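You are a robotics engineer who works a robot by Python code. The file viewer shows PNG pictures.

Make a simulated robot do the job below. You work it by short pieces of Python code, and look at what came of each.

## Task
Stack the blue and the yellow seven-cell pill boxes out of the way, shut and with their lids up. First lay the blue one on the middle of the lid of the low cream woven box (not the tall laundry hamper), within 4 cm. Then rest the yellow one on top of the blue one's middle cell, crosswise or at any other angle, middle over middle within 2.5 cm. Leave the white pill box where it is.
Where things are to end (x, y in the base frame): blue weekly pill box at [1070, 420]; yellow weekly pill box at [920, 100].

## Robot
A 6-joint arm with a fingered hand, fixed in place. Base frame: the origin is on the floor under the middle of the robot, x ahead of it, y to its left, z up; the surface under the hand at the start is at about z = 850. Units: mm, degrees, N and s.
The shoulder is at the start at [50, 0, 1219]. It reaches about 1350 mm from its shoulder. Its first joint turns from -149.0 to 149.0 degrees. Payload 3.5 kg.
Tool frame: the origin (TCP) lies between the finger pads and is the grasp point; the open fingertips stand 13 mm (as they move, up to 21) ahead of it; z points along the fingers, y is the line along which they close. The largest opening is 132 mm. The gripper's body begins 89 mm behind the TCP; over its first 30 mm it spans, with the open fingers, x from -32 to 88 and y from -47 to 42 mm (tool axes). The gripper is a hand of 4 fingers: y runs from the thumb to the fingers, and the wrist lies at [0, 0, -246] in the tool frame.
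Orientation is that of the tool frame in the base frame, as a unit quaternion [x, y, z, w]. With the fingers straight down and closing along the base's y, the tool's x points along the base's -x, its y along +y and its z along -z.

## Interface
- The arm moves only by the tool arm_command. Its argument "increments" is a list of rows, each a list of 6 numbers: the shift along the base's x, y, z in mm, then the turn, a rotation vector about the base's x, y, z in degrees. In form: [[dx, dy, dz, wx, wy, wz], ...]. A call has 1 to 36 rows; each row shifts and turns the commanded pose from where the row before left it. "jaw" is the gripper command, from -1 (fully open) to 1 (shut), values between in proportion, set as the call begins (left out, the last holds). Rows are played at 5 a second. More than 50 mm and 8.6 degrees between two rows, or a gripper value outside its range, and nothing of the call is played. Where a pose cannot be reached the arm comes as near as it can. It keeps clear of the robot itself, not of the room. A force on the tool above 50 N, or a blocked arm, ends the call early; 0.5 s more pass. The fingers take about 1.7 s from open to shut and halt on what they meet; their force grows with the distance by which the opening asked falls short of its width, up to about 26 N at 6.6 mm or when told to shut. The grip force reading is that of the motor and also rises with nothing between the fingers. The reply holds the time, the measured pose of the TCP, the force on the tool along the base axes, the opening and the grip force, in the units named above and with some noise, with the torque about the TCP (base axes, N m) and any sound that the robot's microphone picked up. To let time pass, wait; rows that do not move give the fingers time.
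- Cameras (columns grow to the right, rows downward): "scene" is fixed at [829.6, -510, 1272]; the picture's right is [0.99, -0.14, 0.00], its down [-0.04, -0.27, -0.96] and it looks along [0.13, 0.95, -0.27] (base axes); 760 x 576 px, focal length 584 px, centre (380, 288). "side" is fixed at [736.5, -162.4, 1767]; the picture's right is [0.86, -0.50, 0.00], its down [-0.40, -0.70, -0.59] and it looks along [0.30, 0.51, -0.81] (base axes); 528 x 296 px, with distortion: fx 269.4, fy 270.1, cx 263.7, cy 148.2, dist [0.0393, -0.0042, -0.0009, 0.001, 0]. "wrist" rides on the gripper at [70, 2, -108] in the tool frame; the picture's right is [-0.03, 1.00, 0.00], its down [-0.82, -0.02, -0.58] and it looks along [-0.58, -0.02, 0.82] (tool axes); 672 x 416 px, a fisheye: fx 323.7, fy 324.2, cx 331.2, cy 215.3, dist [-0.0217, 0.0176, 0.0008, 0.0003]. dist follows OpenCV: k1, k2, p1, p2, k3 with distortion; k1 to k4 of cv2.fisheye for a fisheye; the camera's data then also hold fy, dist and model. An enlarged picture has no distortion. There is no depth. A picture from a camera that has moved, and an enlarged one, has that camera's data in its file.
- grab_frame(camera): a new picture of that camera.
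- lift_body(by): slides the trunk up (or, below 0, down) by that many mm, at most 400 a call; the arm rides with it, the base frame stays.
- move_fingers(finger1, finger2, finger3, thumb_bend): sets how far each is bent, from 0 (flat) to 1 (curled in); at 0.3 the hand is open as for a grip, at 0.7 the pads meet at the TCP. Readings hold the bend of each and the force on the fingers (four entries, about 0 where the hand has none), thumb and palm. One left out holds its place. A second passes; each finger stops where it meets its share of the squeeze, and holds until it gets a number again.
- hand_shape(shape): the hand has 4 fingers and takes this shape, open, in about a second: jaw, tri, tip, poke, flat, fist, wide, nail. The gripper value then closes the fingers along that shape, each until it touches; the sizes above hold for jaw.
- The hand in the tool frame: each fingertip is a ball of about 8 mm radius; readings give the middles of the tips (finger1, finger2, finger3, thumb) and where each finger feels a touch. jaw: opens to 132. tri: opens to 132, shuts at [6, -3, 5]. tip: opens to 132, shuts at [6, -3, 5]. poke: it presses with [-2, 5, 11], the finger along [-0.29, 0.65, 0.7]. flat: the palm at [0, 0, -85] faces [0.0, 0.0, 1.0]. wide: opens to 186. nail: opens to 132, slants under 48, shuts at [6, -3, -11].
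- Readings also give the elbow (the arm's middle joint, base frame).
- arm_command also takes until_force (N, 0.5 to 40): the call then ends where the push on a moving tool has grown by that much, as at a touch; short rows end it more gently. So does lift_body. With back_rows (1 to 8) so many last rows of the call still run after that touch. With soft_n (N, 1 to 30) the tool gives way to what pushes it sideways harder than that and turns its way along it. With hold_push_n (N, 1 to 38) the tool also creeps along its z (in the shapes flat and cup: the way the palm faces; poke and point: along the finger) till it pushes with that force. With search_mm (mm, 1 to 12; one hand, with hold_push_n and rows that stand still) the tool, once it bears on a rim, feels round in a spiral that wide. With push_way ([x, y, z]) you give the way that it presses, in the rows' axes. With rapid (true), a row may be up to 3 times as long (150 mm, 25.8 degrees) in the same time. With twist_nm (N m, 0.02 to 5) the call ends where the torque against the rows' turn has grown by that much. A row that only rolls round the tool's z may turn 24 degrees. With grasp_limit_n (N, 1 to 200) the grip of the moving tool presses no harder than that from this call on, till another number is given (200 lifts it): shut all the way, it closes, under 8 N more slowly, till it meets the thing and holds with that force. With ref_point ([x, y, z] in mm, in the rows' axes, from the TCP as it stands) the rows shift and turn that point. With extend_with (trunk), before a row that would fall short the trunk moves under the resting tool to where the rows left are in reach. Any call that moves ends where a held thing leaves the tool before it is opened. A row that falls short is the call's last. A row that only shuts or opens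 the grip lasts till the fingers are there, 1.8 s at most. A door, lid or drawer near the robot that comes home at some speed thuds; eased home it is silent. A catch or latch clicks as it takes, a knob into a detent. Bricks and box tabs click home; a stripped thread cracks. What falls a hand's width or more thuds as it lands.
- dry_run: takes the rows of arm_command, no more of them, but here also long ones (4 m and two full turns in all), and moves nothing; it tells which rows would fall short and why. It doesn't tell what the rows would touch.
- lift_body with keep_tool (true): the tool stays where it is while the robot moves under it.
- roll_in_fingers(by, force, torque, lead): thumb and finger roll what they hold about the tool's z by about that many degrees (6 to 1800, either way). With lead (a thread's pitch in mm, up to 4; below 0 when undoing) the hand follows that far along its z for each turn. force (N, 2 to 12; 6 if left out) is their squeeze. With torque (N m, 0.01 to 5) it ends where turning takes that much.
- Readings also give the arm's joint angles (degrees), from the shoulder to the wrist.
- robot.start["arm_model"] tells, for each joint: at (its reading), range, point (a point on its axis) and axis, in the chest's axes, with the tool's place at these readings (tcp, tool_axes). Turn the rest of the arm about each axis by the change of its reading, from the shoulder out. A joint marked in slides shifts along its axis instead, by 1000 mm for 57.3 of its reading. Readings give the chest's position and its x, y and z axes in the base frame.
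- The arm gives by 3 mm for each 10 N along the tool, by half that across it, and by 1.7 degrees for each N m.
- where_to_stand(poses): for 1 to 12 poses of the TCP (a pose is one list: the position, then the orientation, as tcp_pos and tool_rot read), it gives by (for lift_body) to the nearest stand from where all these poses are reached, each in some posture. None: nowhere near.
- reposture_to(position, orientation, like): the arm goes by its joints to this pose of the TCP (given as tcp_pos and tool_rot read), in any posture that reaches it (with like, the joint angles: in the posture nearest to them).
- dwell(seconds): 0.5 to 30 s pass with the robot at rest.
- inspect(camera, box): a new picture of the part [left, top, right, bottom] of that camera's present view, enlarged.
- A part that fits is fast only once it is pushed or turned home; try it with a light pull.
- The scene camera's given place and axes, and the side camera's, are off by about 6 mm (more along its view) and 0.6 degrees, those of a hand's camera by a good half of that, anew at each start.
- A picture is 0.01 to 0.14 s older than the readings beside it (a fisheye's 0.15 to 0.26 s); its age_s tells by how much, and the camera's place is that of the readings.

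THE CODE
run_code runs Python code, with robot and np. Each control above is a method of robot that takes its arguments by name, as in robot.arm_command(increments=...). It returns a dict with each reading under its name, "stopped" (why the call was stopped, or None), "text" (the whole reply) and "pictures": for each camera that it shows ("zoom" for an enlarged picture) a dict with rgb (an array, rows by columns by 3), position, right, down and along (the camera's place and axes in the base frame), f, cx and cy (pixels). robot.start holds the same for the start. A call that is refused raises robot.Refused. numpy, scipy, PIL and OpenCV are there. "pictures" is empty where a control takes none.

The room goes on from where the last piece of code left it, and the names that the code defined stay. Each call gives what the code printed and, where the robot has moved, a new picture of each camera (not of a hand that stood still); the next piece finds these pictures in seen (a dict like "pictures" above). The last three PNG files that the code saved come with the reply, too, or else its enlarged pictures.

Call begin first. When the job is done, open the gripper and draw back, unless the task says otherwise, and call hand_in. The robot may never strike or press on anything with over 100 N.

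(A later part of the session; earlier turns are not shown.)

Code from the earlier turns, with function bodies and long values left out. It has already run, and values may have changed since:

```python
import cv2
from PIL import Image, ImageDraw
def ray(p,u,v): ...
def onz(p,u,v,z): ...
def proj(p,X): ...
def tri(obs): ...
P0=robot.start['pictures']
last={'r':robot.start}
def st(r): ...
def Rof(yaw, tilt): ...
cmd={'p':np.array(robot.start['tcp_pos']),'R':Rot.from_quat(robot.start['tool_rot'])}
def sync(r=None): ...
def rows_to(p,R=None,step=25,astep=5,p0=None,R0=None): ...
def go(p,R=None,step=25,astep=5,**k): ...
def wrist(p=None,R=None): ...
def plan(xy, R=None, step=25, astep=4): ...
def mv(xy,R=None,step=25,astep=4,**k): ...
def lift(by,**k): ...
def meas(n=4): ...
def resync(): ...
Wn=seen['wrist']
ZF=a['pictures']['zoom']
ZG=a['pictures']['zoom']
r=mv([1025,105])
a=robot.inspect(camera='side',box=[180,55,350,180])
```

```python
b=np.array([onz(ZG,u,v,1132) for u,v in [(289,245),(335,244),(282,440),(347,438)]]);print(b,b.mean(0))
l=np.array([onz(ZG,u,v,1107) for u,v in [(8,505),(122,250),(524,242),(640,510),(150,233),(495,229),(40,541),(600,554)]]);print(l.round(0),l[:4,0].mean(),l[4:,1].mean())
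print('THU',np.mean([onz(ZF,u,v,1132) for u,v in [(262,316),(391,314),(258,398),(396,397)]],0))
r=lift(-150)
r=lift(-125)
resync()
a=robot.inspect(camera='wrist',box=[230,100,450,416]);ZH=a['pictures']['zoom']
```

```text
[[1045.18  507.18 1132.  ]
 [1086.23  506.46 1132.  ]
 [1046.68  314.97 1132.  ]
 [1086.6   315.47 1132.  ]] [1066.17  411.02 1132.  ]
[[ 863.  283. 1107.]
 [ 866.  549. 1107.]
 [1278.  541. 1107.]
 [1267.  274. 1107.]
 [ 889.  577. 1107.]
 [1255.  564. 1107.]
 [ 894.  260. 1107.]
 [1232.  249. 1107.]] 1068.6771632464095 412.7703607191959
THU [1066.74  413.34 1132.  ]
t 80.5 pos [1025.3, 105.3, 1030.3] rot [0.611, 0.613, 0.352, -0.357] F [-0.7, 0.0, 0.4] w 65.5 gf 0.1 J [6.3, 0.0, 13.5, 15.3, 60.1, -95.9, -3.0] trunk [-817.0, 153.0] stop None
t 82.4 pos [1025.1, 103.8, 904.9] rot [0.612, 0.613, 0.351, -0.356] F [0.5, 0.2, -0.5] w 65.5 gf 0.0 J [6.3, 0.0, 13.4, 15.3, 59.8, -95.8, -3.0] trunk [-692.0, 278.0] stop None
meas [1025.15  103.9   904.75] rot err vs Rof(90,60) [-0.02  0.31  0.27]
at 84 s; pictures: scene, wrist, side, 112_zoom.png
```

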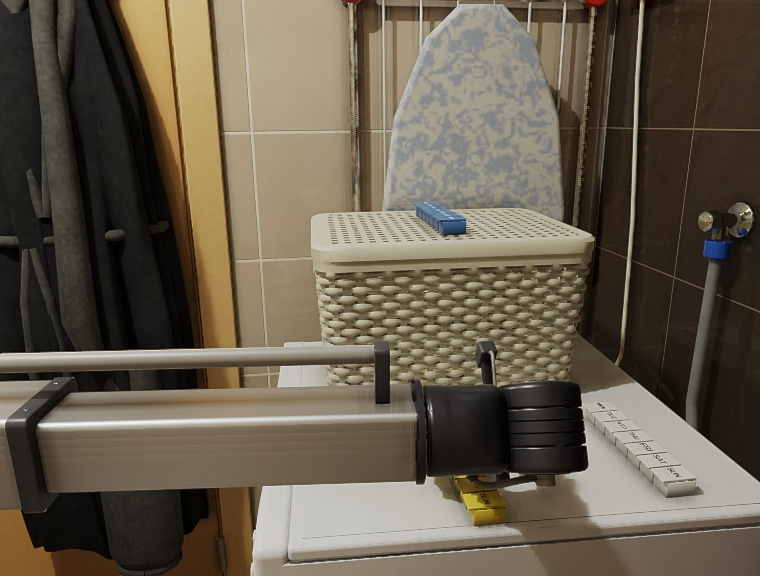

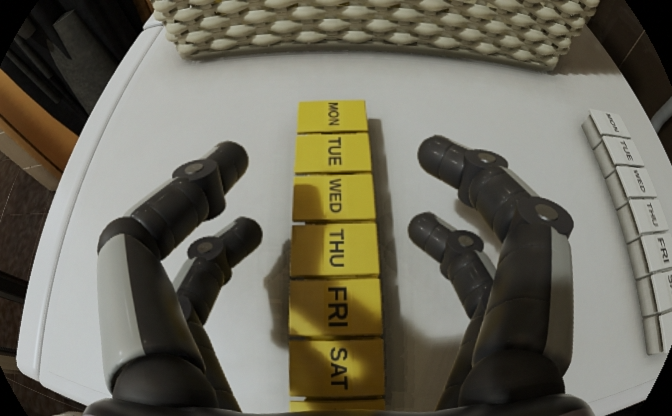

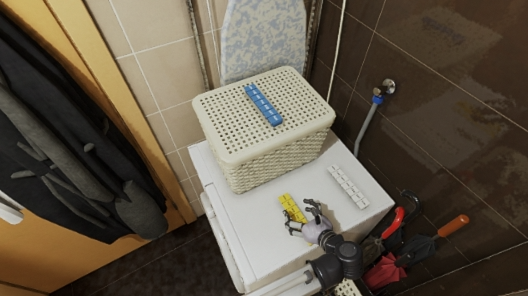

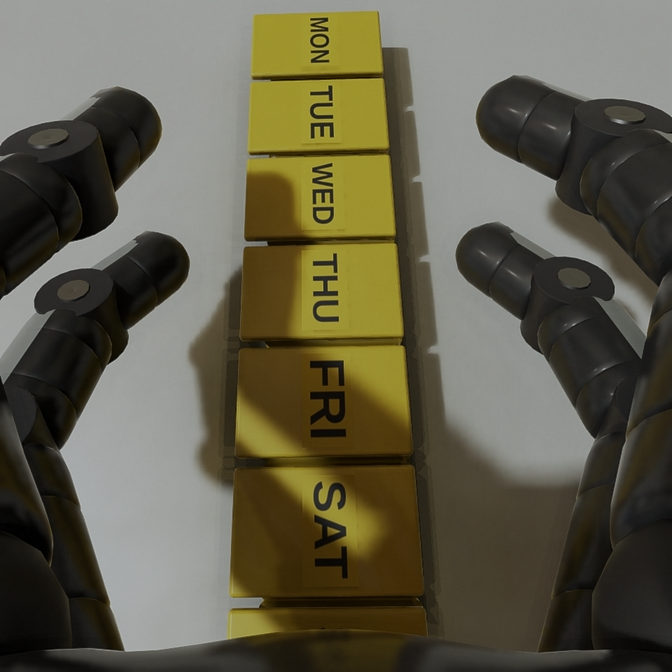

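```python
r=mv([1026.5,102],jaw=0.09)
r=lift(-18)
r=lift(-7,until_force=2.0)
resync()
print(last['r']['text'])
a=robot.inspect(camera='wrist',box=[200,50,470,320]);ZI=a['pictures']['zoom']
```

```text
t 85.1 pos [1026.1, 104.2, 905.2] rot [0.612, 0.613, 0.351, -0.356] F [-0.1, -0.6, 0.2] w 55.2 gf 0.0 J [6.4, 0.0, 13.5, 15.4, 59.9, -95.9, -3.1] trunk [-692.0, 278.0] stop None
t 85.8 pos [1027.8, 102.1, 886.4] rot [0.612, 0.612, 0.353, -0.357] F [-0.4, -0.2, -1.0] w 60.0 gf 0.1 J [6.5, 0.0, 13.5, 15.4, 60.0, -96.0, -3.1] trunk [-674.0, 296.0] stop None
t 86.8 pos [1027.3, 103.2, 880.6] rot [0.612, 0.613, 0.351, -0.356] F [0.1, -0.6, -0.2] w 60.0 gf 0.1 J [6.4, 0.0, 13.5, 15.4, 59.8, -95.9, -3.1] trunk [-667.0, 303.0] stop None
meas [1027.3  103.2  880.6] rot err vs Rof(90,60) [-0.02  0.31  0.27]
clock: 88.8
tcp_pos: [1027.3, 103.2, 880.6]
tool_rot: [0.612, 0.613, 0.351, -0.356]
force: [-0.1, -0.3, 0.1]
mean force: [-0.01, -0.03, -0.39]
wrist_torque: [-0.02, 0.03, 0.01]
gripper_width: 60.0
gripper_force: 0.0
shape: jaw
bend: [0.52, 0.52, 0.52, 0.52]
finger forces: [0.0, 0.0, 0.0, 0.0, 0.1, 0.1]
fingertips: [[18.1, 37.8, 5.2], [-18.4, 38.0, 4.9], [-17.8, -38.2, 4.7], [18.1, -37.5, 5.3]]
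joint angles: [6.4, 0.0, 13.5, 15.4, 59.8, -95.9, -3.1]
elbow: [927.6, -97.7, 1005.2]
trunk travel left (down, up): [-667.0, 303.0]
chest position: [-0.9, 0.1, 1004.8]
chest axes: [[1.0, 0.0, 0.0], [0.0, 1.0, 0.0], [0.0, 0.0, 1.0]]
at 89 s; pictures: scene, wrist, side, 122_zoom.png
```

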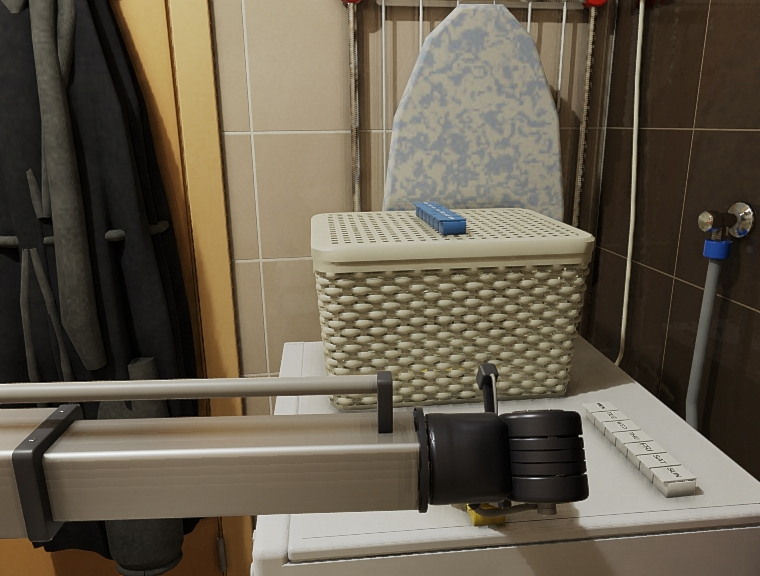

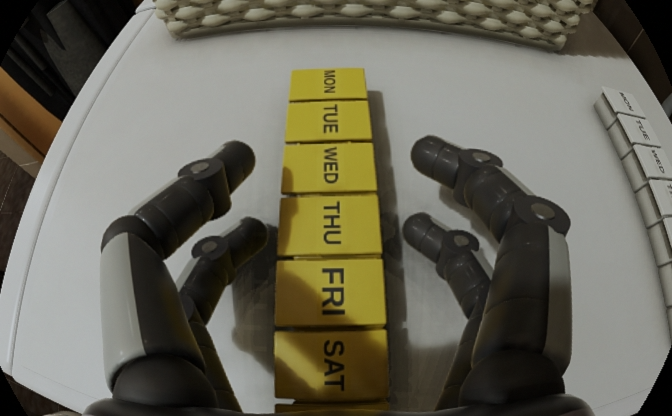

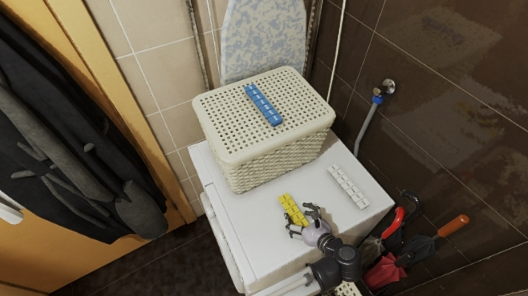

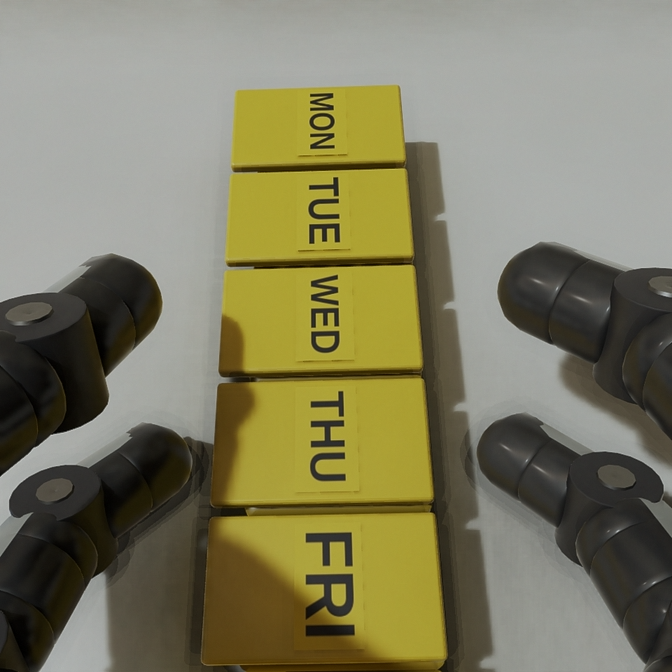

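```python
r=mv(cmd['p'][:2]+[0,-1.2])
r=lift(-1.2)
p,R=meas(2);print(p)
if 878.3<p[2]<880.7:
    r=robot.arm_command(increments=[[0]*6]*5,jaw=0.33,grasp_limit_n=10);st(r)
    r=robot.arm_command(increments=[[0]*6]*10,jaw=1.0,grasp_limit_n=10);st(r);print(r['text'])
    a=robot.inspect(camera='wrist',box=[200,50,470,320]);ZJ=a['pictures']['zoom']
```

```text
t 89.2 pos [1026.8, 101.3, 879.7] rot [0.611, 0.612, 0.352, -0.357] F [-0.2, 0.7, -1.2] w 60.0 gf 0.1 J [6.5, 0.0, 13.5, 15.4, 60.0, -96.0, -3.1] trunk [-667.0, 303.0] stop None
t 89.7 pos [1026.7, 101.2, 879.2] rot [0.612, 0.612, 0.352, -0.356] F [-0.1, 0.1, -1.0] w 60.0 gf 0.0 J [6.5, 0.0, 13.5, 15.4, 59.8, -96.0, -3.1] trunk [-666.0, 304.0] stop None
[1026.7   101.25  879.2 ]
t 92.3 pos [1026.7, 101.3, 879.2] rot [0.612, 0.612, 0.352, -0.356] F [0.2, 0.3, -0.5] w 44.6 gf 0.1 J [6.5, 0.0, 13.5, 15.4, 59.8, -96.0, -3.1] trunk [-666.0, 304.0] stop None
t 99.3 pos [1026.8, 101.3, 879.2] rot [0.612, 0.612, 0.352, -0.356] F [-0.1, -0.1, 0.0] w 7.3 gf 9.6 J [6.5, 0.0, 13.5, 15.4, 59.8, -96.0, -3.1] trunk [-666.0, 304.0] stop None
clock: 99.3
tcp_pos: [1026.8, 101.3, 879.2]
tool_rot: [0.612, 0.612, 0.352, -0.356]
force: [-0.1, -0.1, 0.0]
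mean force: [-0.04, 0.0, -0.3]
wrist_torque: [-0.01, 0.02, 0.0]
gripper_width: 7.3
gripper_force: 9.6
shape: jaw
bend: [0.7, 0.61, 0.61, 0.7]
finger forces: [0.0, 8.7, 8.7, 0.0, 0.0, 0.0]
fingertips: [[18.2, 7.2, 4.7], [-17.2, 23.1, 5.1], [-17.6, -22.9, 5.1], [17.9, -2.9, 4.9]]
touch: [-, [-17.4, 18.0, 4.8], [-18.4, -18.6, 5.4], -]
joint angles: [6.5, 0.0, 13.5, 15.4, 59.8, -96.0, -3.1]
elbow: [927.2, -99.4, 1003.2]
joints allow a turn about the tool's z of: [170.0, -170.0]
trunk travel left (down, up): [-666.0, 304.0]
chest position: [0.3, -0.1, 1002.6]
chest axes: [[1.0, 0.0, -0.0001], [0.0, 1.0, 0.0], [0.0001, 0.0, 1.0]]
at 99 s; pictures: scene, wrist, side, 131_zoom.png
```

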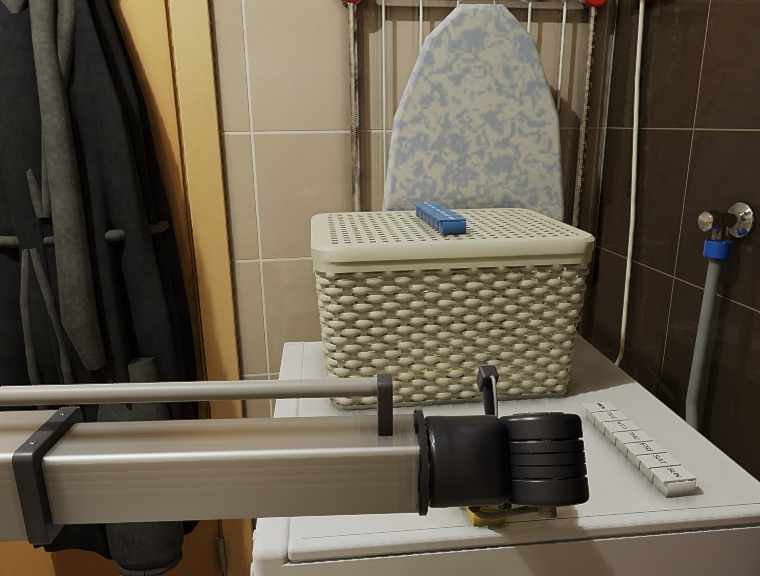

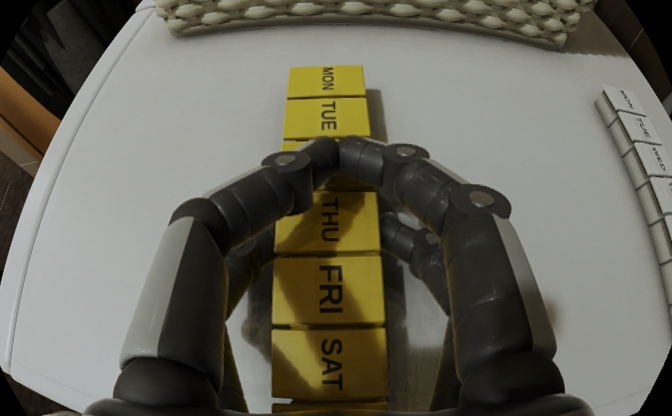

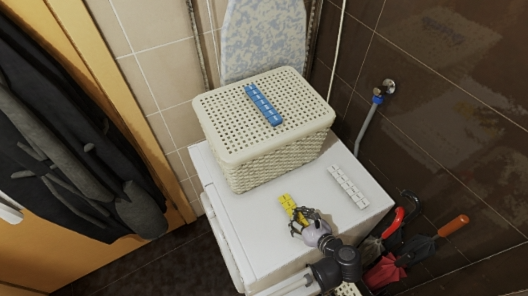

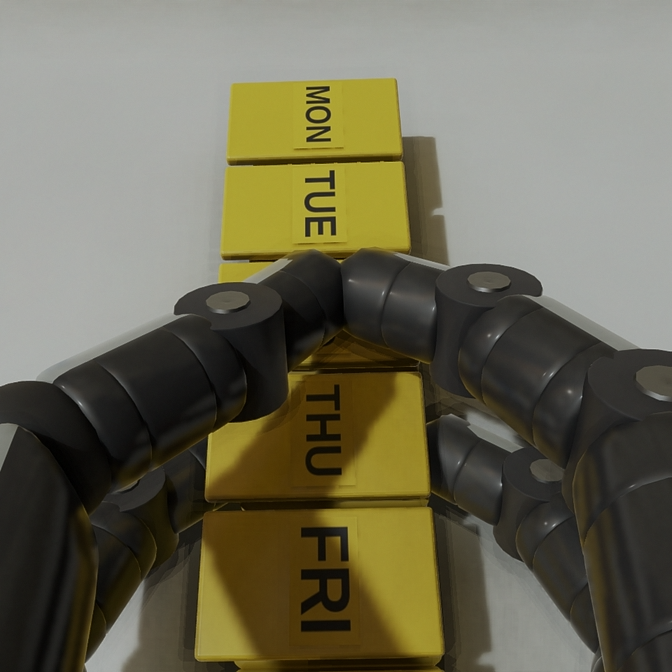

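```python
r=lift(6)
r=lift(12)
r=robot.dwell(seconds=1.5);st(r);print(r['finger forces'],r['mean force'])
a=robot.inspect(camera='wrist',box=[200,50,470,320]);ZK=a['pictures']['zoom']
```

```text
t 102.1 pos [1026.4, 102.8, 883.6] rot [0.611, 0.611, 0.354, -0.358] F [-0.5, -0.4, -0.1] w 7.3 gf 9.9 J [6.5, 0.0, 13.5, 15.4, 60.2, -96.0, -3.1] trunk [-672.0, 298.0] stop None
t 102.8 pos [1026.8, 101.8, 896.8] rot [0.611, 0.611, 0.354, -0.358] F [-0.3, -0.4, -1.1] w 7.3 gf 10.2 J [6.6, 0.0, 13.5, 15.4, 60.2, -96.0, -3.1] trunk [-684.0, 286.0] stop None
t 104.4 pos [1026.8, 101.0, 896.7] rot [0.611, 0.612, 0.352, -0.357] F [0.1, 0.5, -1.0] w 7.3 gf 9.6 J [6.5, 0.0, 13.5, 15.4, 60.0, -96.0, -3.1] trunk [-684.0, 286.0] stop None
[0.1, 8.7, 8.7, 0.0, 0.0, 0.0] [-0.24, -0.1, -0.7]
at 104 s; pictures: scene, wrist, side, 136_zoom.png
```

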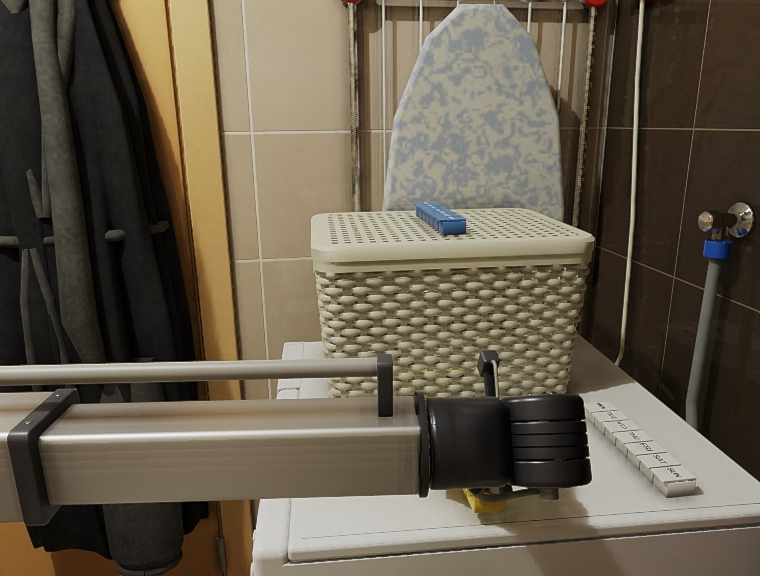

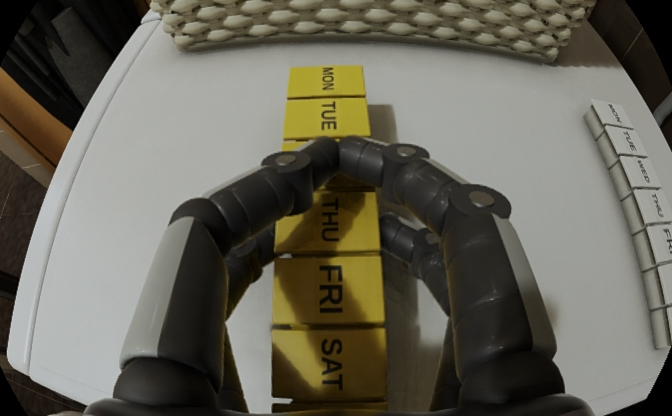

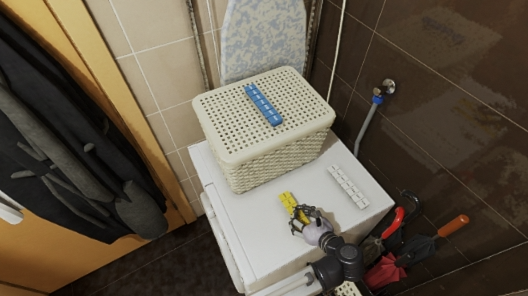

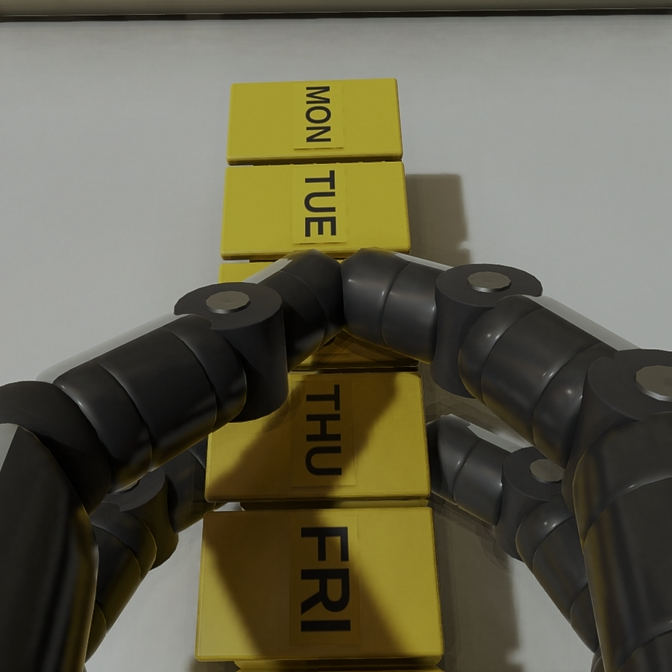

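```python
r=lift(100);r=lift(100);r=lift(84)
resync()
r=mv([1027,101],Rof(45,60),astep=3)
r=mv([1027,101],Rof(0,60),astep=3)
print(r['text'])
a=robot.inspect(camera='scene',box=[340,150,600,300])
```

```text
t 108.1 pos [1025.8, 100.5, 997.0] rot [0.611, 0.611, 0.354, -0.358] F [0.7, -0.5, -0.2] w 7.3 gf 9.8 J [6.5, 0.0, 13.5, 15.4, 60.2, -96.0, -3.1] trunk [-784.0, 186.0] stop None
t 109.8 pos [1027.1, 103.5, 1095.3] rot [0.611, 0.611, 0.354, -0.358] F [-0.1, 0.3, -1.0] w 7.3 gf 10.0 J [6.5, 0.0, 13.5, 15.4, 60.2, -96.0, -3.1] trunk [-884.0, 86.0] stop None
t 111.2 pos [1027.1, 102.3, 1180.7] rot [0.611, 0.611, 0.354, -0.358] F [0.1, 0.3, -0.6] w 7.3 gf 9.7 J [6.5, 0.0, 13.5, 15.4, 60.2, -96.0, -3.1] trunk [-968.0, 2.0] stop None
meas [1026.8  102.3 1181.1] rot err vs Rof(90,60) [0.45 0.28 0.16]
t 116.9 pos [1026.7, 100.3, 1179.6] rot [0.802, 0.332, 0.458, -0.191] F [-0.5, 0.5, -0.9] w 7.3 gf 9.9 J [3.4, 0.0, 9.1, 10.9, 51.9, -55.1, 24.2] trunk [-968.0, 2.0] stop None
t 120.3 pos [1027.1, 99.9, 1179.5] rot [0.868, 0.002, 0.496, -0.001] F [0.1, 0.5, 0.1] w 7.3 gf 9.8 J [-7.4, 0.0, 7.5, 9.2, -12.0, -31.1, 103.9] trunk [-968.0, 2.0] stop None
clock: 120.3
tcp_pos: [1027.1, 99.9, 1179.5]
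tool_rot: [0.868, 0.002, 0.496, -0.001]
force: [0.1, 0.5, 0.1]
wrist_torque: [0.0, -0.01, -0.03]
gripper_width: 7.3
gripper_force: 9.8
shape: jaw
bend: [0.7, 0.61, 0.61, 0.7]
finger forces: [0.0, 8.7, 8.8, 0.1, 0.0, 0.0]
fingertips: [[18.2, 7.2, 4.7], [-17.2, 23.1, 5.1], [-17.6, -22.9, 5.1], [17.9, -2.9, 4.9]]
touch: [-, [-18.8, 17.8, 5.2], [-18.7, -18.0, 5.3], -]
joint angles: [-7.4, 0.0, 7.5, 9.2, -12.0, -31.1, 103.9]
elbow: [714.3, 85.3, 1303.4]
joints allow a turn about the tool's z of: [60.0, -270.0]
trunk travel left (down, up): [-968.0, 2.0]
chest position: [0.5, 0.9, 1303.3]
chest axes: [[1.0, 0.0, -0.0001], [0.0, 1.0, -0.0001], [0.0001, 0.0001, 1.0]]
at 120 s; pictures: scene, wrist, side, 149_zoom.png
```

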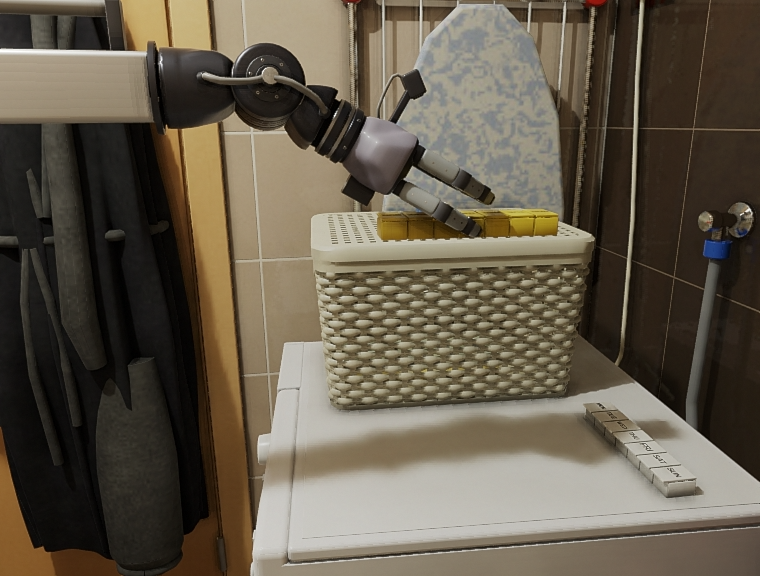

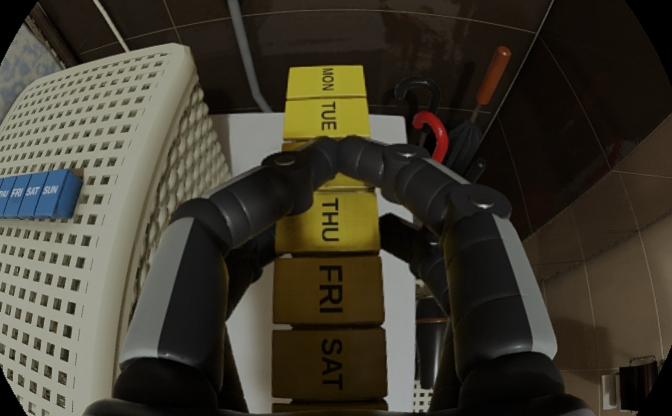

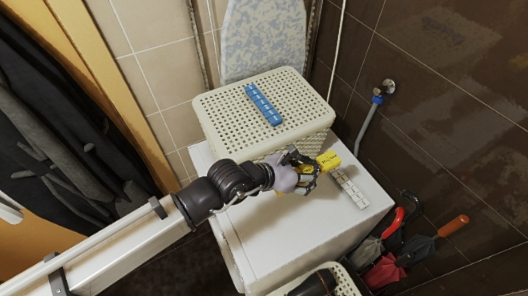

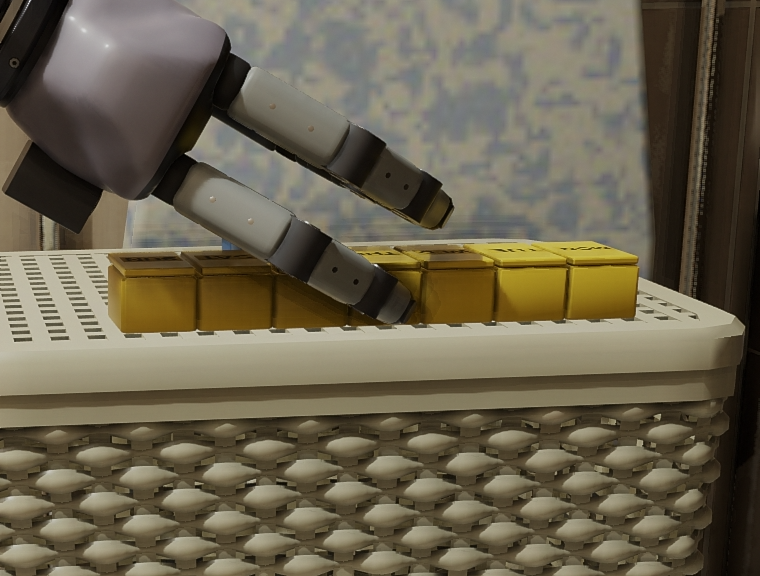

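```python
r=mv([1073.5,260],step=15)
PD={k:robot.grab_frame(camera=k)['pictures'][k] for k in ['wrist']}
print('blue seen from here',[onz(PD['wrist'],u,v,1132).round(0) for u,v in [(200,200)]])
r=mv([1073.5,415.5],step=12)
p,R=meas(2);print(p,(R*Rof(0,60).inv()).as_rotvec(degrees=True))
a=robot.inspect(camera='scene',box=[360,140,540,270]);ZL=a['pictures']['zoom']
a=robot.inspect(camera='wrist',box=[130,60,530,416]);ZM=a['pictures']['zoom']
```

```text
t 125.1 pos [1074.3, 257.9, 1179.1] rot [0.868, 0.002, 0.497, 0.0] F [0.6, -0.2, -0.6] w 7.3 gf 9.6 J [-17.6, 0.0, 9.8, 11.5, -27.1, -34.6, 121.8] trunk [-968.0, 2.0] stop None
blue seen from here [array([1100.,  339., 1132.])]
t 128.2 pos [1071.3, 415.5, 1178.8] rot [0.868, 0.002, 0.497, 0.0] F [0.6, 0.7, -0.7] w 7.3 gf 10.3 J [-27.1, 0.0, 11.5, 13.1, -37.6, -39.8, 135.0] trunk [-968.0, 2.0] stop None
[1071.25  415.4  1178.85] [-0.11  0.41  0.2 ]
at 129 s; pictures: scene, wrist, side, 158_zoom.png, 159_zoom.png
```

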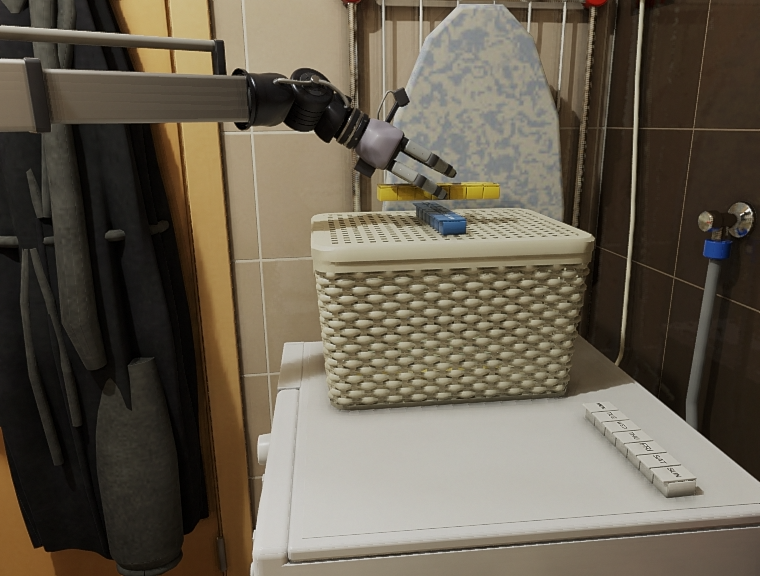

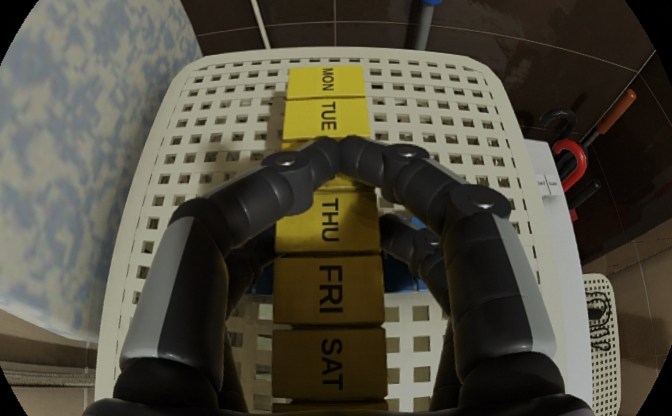

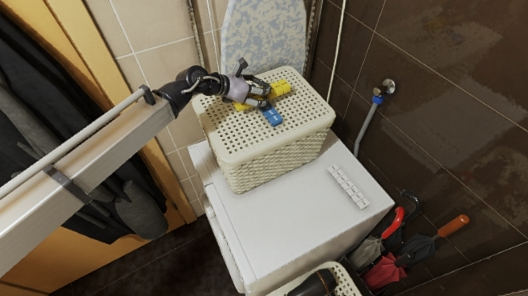

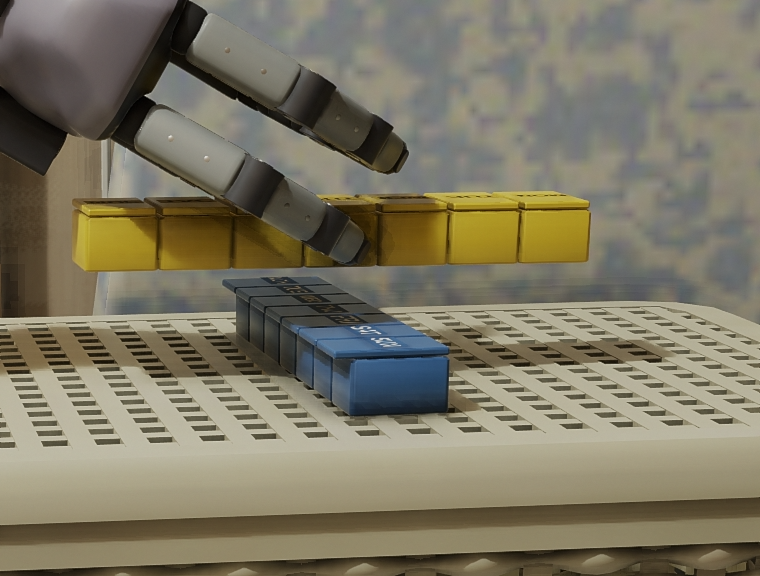

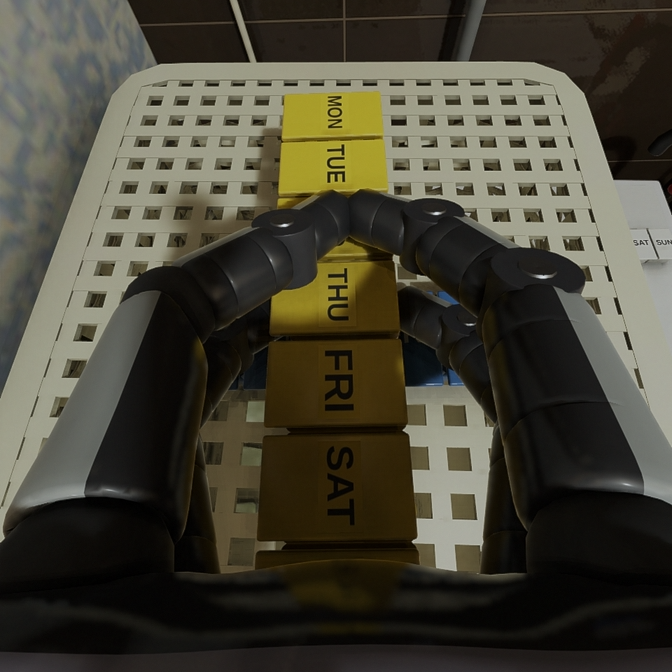

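```python
def ony(p,u,v,y):
    o,d=ray(p,u,v);return o+d*(y-o[1])/d[1]
yl=ony(ZL,87,271,398);yr=ony(ZL,588,261,398);print('yellow',yl,yr,(yl+yr)/2)
bl=ony(ZL,351,415,318.5);br=ony(ZL,447,412,318.5);print('blue SUN',bl,br,(bl+br)/2)
fl=ony(ZL,222,279,512);fr=ony(ZL,318,276,512);print('blue MON top',fl,fr)
print('wrist: blue tab edge',onz(ZM,250,388,1132),onz(ZM,425,386,1132),'yellow THU mid',np.mean([onz(ZM,u,v,1172) for u,v in [(274,262),(394,260),(269,336),(400,335)]],0))
```

```text
yellow [ 955.03  398.   1152.53] [1147.74  398.   1152.92] [1051.38  398.   1152.72]
blue SUN [1037.1  318.5 1111.2] [1071.58  318.5  1111.38] [1054.34  318.5  1111.29]
blue MON top [1028.15  512.   1133.15] [1069.44  512.   1133.67]
wrist: blue tab edge [1043.11  453.88 1132.  ] [1043.05  382.5  1132.  ] yellow THU mid [1066.03  418.07 1172.  ]
at 129 s; pictures: none, as the robot has not moved
```

```python
r=lift(-11)
r=lift(-11,until_force=1.2)
r=robot.dwell(seconds=1);print(r['text'])
a=robot.inspect(camera='scene',box=[360,140,540,270]);ZN=a['pictures']['zoom']
```

```text
t 132.1 pos [1072.2, 414.9, 1168.1] rot [0.867, 0.002, 0.498, -0.001] F [0.3, -0.1, -0.2] w 7.3 gf 9.6 J [-27.1, 0.0, 11.5, 13.1, -37.7, -39.6, 135.0] trunk [-957.0, 13.0] stop None
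t 133.5 pos [1070.3, 414.3, 1159.8] rot [0.868, 0.003, 0.497, -0.002] F [0.1, 0.2, 1.6] w 7.3 gf 10.5 J [-27.1, 0.0, 11.5, 13.1, -37.6, -39.7, 135.0] trunk [-949.0, 21.0] stop the force on the tool changed by as much as was asked; the commanded pose is now the measured one
clock: 134.5
tcp_pos: [1070.2, 414.3, 1159.7]
tool_rot: [0.868, 0.003, 0.497, -0.001]
force: [-0.8, -0.3, 1.5]
mean force: [0.01, 0.11, 1.59]
wrist_torque: [0.01, -0.01, 0.02]
gripper_width: 7.3
gripper_force: 10.4
shape: jaw
bend: [0.7, 0.61, 0.61, 0.7]
finger forces: [0.1, 9.0, 8.9, 0.0, 0.0, 0.0]
fingertips: [[18.2, 7.2, 4.7], [-17.2, 23.1, 5.1], [-17.6, -22.9, 5.1], [17.9, -2.9, 4.9]]
touch: [-, [-17.7, 18.7, 4.6], [-17.3, -17.9, 4.8], -]
joint angles: [-27.1, 0.0, 11.5, 13.1, -37.6, -39.7, 134.9]
elbow: [769.7, 367.8, 1283.0]
trunk travel left (down, up): [-949.0, 21.0]
chest position: [-0.1, -0.5, 1284.1]
chest axes: [[1.0, 0.0, 0.0001], [0.0, 1.0, 0.0001], [-0.0001, -0.0001, 1.0]]
at 135 s; pictures: scene, wrist, side, 164_zoom.png
```

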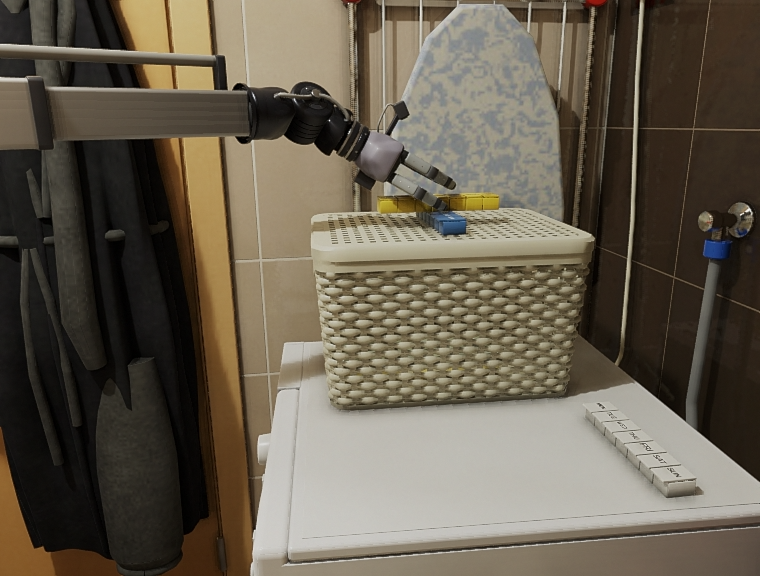

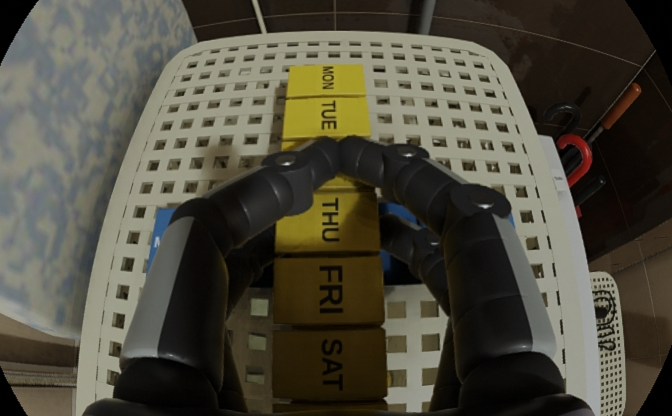

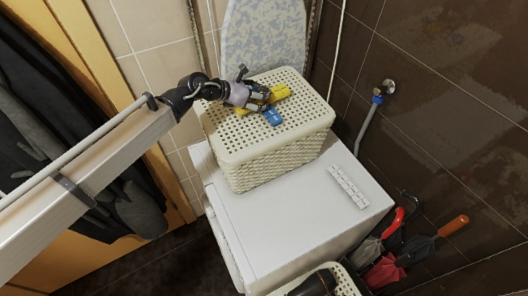

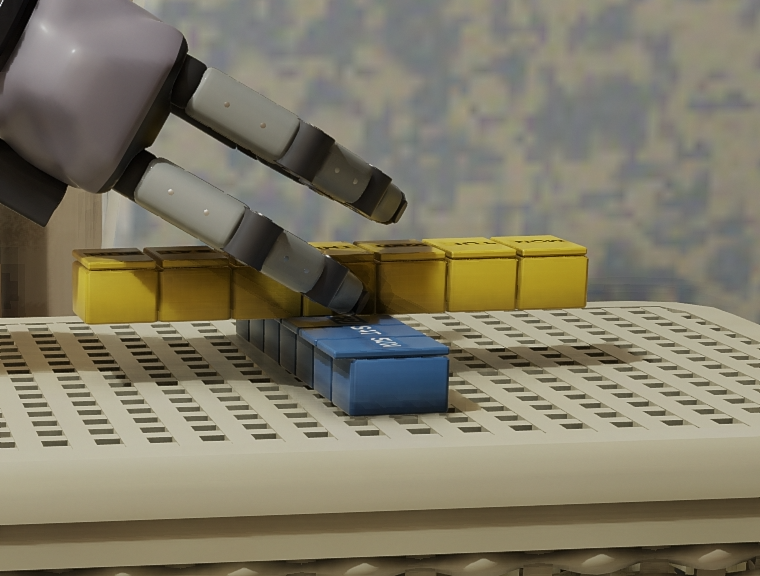

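```python
sync()
r=lift(1.0)
r=robot.dwell(seconds=1);st(r);print(r['mean force'])
if r['tcp_pos'][2]<1162.5:
    r=robot.arm_command(increments=[[0]*6]*5,jaw=0.38);st(r);print(r['finger forces'])
    r=robot.arm_command(increments=[[0]*6]*5,jaw=0.0);st(r);print(r['text'])
a=robot.inspect(camera='scene',box=[360,140,540,270]);ZO=a['pictures']['zoom']
```

```text
t 137.0 pos [1070.3, 414.3, 1160.0] rot [0.867, 0.002, 0.499, -0.002] F [-0.3, -0.8, -0.8] w 7.3 gf 10.2 J [-27.1, 0.0, 11.5, 13.1, -37.8, -39.6, 135.1] trunk [-950.0, 20.0] stop None
t 138.1 pos [1070.3, 414.3, 1160.3] rot [0.867, 0.002, 0.499, -0.001] F [1.0, -0.4, 0.1] w 7.3 gf 10.2 J [-27.1, 0.0, 11.5, 13.1, -37.8, -39.5, 135.1] trunk [-950.0, 20.0] stop None
[0.19, 0.19, -0.41]
t 139.8 pos [1070.2, 414.3, 1160.3] rot [0.867, 0.002, 0.499, -0.001] F [0.1, 0.3, 0.5] w 41.1 gf 0.0 J [-27.1, 0.0, 11.5, 13.1, -37.8, -39.5, 135.1] trunk [-950.0, 20.0] stop None
[0.0, 0.1, 0.0, 0.0, 0.1, 0.0]
t 141.4 pos [1070.2, 414.2, 1160.3] rot [0.867, 0.002, 0.499, -0.001] F [-0.3, 0.2, 0.0] w 65.3 gf 0.0 J [-27.1, 0.0, 11.5, 13.1, -37.8, -39.5, 135.1] trunk [-950.0, 20.0] stop None
clock: 141.4
tcp_pos: [1070.2, 414.2, 1160.3]
tool_rot: [0.867, 0.002, 0.499, -0.001]
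force: [-0.3, 0.2, 0.0]
mean force: [-0.04, -0.17, -0.09]
wrist_torque: [0.01, -0.05, -0.03]
gripper_width: 65.3
gripper_force: 0.0
shape: jaw
bend: [0.5, 0.5, 0.5, 0.5]
finger forces: [0.1, 0.0, 0.0, 0.0, 0.1, 0.0]
fingertips: [[18.5, 40.7, 5.9], [-18.3, 41.1, 5.7], [-18.2, -40.6, 4.2], [17.7, -41.4, 4.7]]
joint angles: [-27.1, 0.0, 11.5, 13.1, -37.8, -39.5, 135.1]
elbow: [769.7, 367.8, 1283.0]
joints allow a turn about the tool's z of: [30.0, -300.0]
trunk travel left (down, up): [-950.0, 20.0]
chest position: [0.1, -0.4, 1284.1]
chest axes: [[1.0, 0.0, 0.0], [0.0, 1.0, 0.0], [0.0, 0.0, 1.0]]
at 141 s; pictures: scene, wrist, side, 170_zoom.png
```

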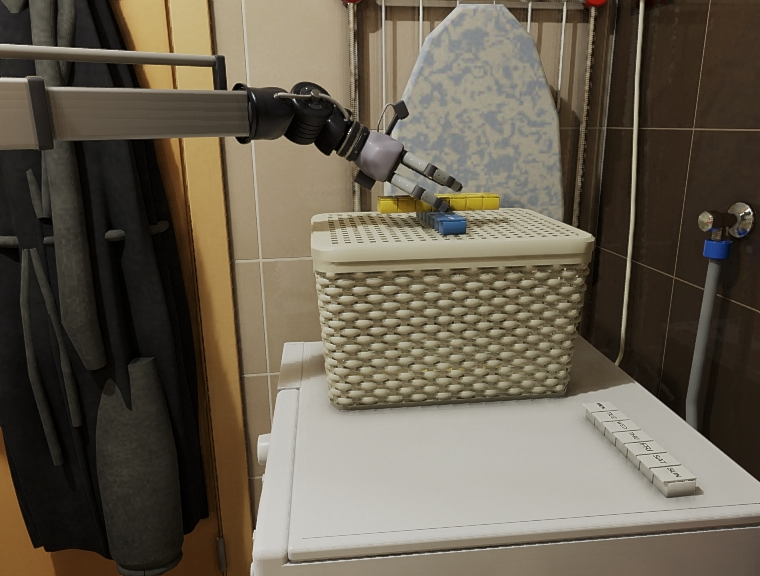

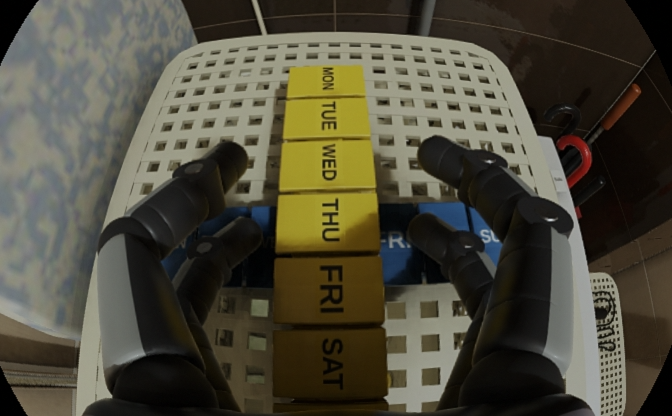

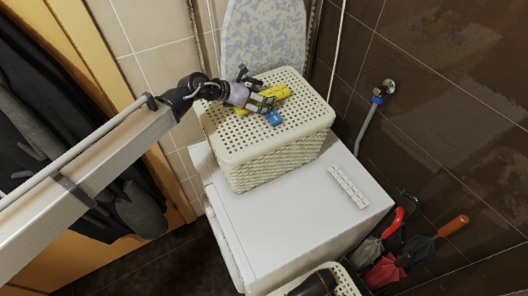

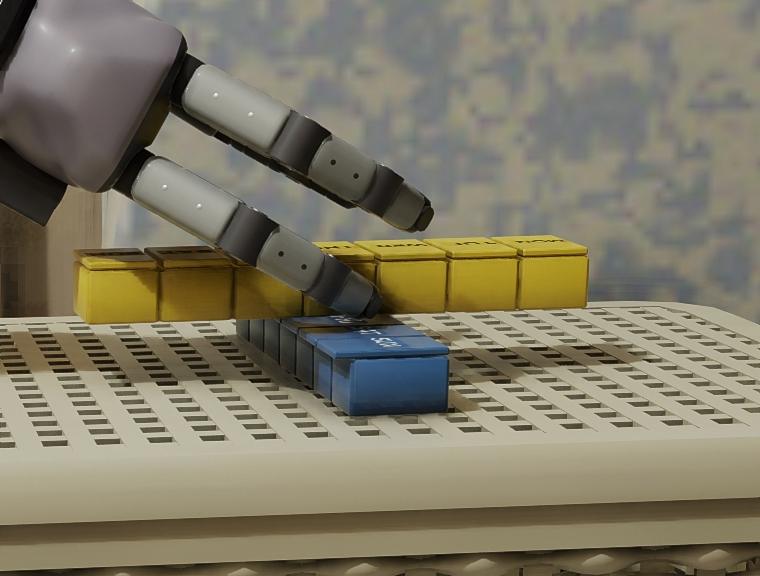

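```python
r=lift(18)
r=robot.arm_command(increments=[[0]*6]*5,jaw=-1.0);st(r)
r=mv(cmd['p'][:2],Rof(0,72),astep=2)
a=robot.inspect(camera='wrist',box=[130,60,530,416]);ZP=a['pictures']['zoom']
```

```text
t 142.2 pos [1071.3, 413.6, 1178.8] rot [0.868, 0.002, 0.497, -0.001] F [-1.4, 0.3, -0.1] w 65.3 gf 0.2 J [-27.1, 0.0, 11.5, 13.1, -37.5, -39.7, 134.9] trunk [-968.0, 2.0] stop None
t 144.2 pos [1071.5, 413.6, 1178.3] rot [0.868, 0.002, 0.497, -0.001] F [0.0, 0.8, 0.1] w 131.3 gf 0.1 J [-27.1, 0.0, 11.5, 13.1, -37.6, -39.7, 134.9] trunk [-968.0, 2.0] stop None
t 146.0 pos [1071.9, 413.7, 1227.0] rot [0.809, -0.001, 0.588, 0.0] F [1.6, 0.4, -0.9] w 131.3 gf 0.2 J [-27.7, 0.0, 11.0, 12.5, -55.2, -32.7, 149.8] trunk [-968.0, 2.0] stop None
at 146 s; pictures: scene, wrist, side, 176_zoom.png
```

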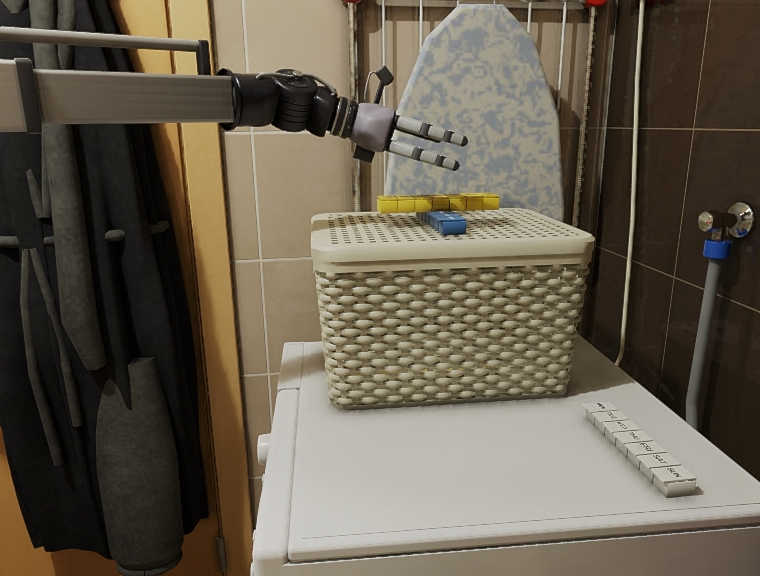

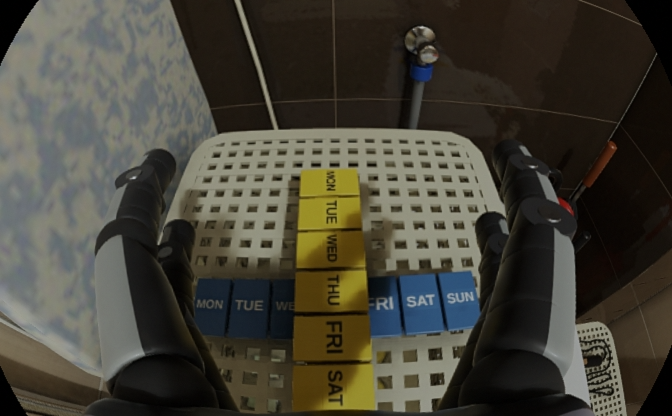

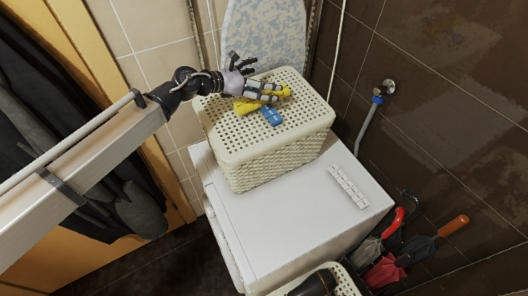

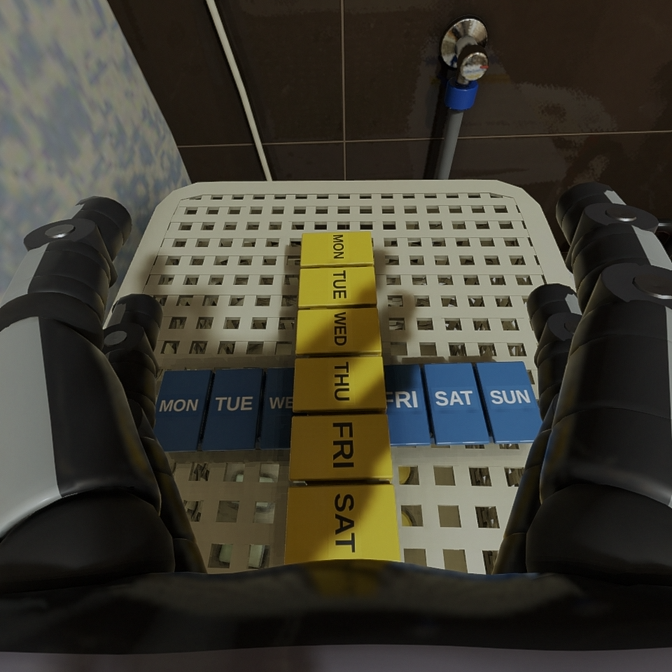

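```python
ym=np.mean([onz(ZP,u,v,1154) for u,v in [(295,356),(381,354),(292,411),(386,410)]],0)
bm=np.mean([onz(ZP,u,v,1131.5) for u,v in [(213,371),(199,450),(476,363),(489,443)]],0)
print('yellow mid',ym,'blue mid',bm)
r=mv([960,100],step=20)
r=robot.dwell(seconds=5);st(r)
a=robot.inspect(camera='scene',box=[360,160,520,260]);ZQ=a['pictures']['zoom']
a=robot.inspect(camera='side',box=[180,55,350,180]);ZR=a['pictures']['zoom']
now=robot.grab_frame(camera='scene')['pictures']['scene']['rgb']
Image.fromarray(np.hstack([cv2.resize(P0['scene']['rgb'][380:520,560:720],None,fx=3,fy=3),cv2.resize(now[380:520,560:720],None,fx=3,fy=3)])).save('white_cmp.png')
Image.fromarray(ZQ['rgb']).save('final_scene.png');Image.fromarray(ZR['rgb']).save('final_side.png')
```

```text
yellow mid [1067.08  415.74 1154.  ] blue mid [1064.44  413.58 1131.5 ]
t 149.8 pos [961.1, 100.3, 1227.2] rot [0.809, -0.001, 0.588, 0.0] F [0.4, -0.1, 0.8] w 131.3 gf 0.0 J [-8.4, 0.0, 5.2, 6.6, -24.2, -19.8, 115.6] trunk [-968.0, 2.0] stop None
t 154.8 pos [961.1, 100.4, 1227.2] rot [0.809, -0.001, 0.588, 0.0] F [0.2, -0.8, 0.2] w 131.3 gf 0.0 J [-8.4, 0.0, 5.2, 6.6, -24.5, -19.9, 115.8] trunk [-968.0, 2.0] stop None
at 155 s; pictures: scene, wrist, side, white_cmp.png, final_scene.png, final_side.png
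```

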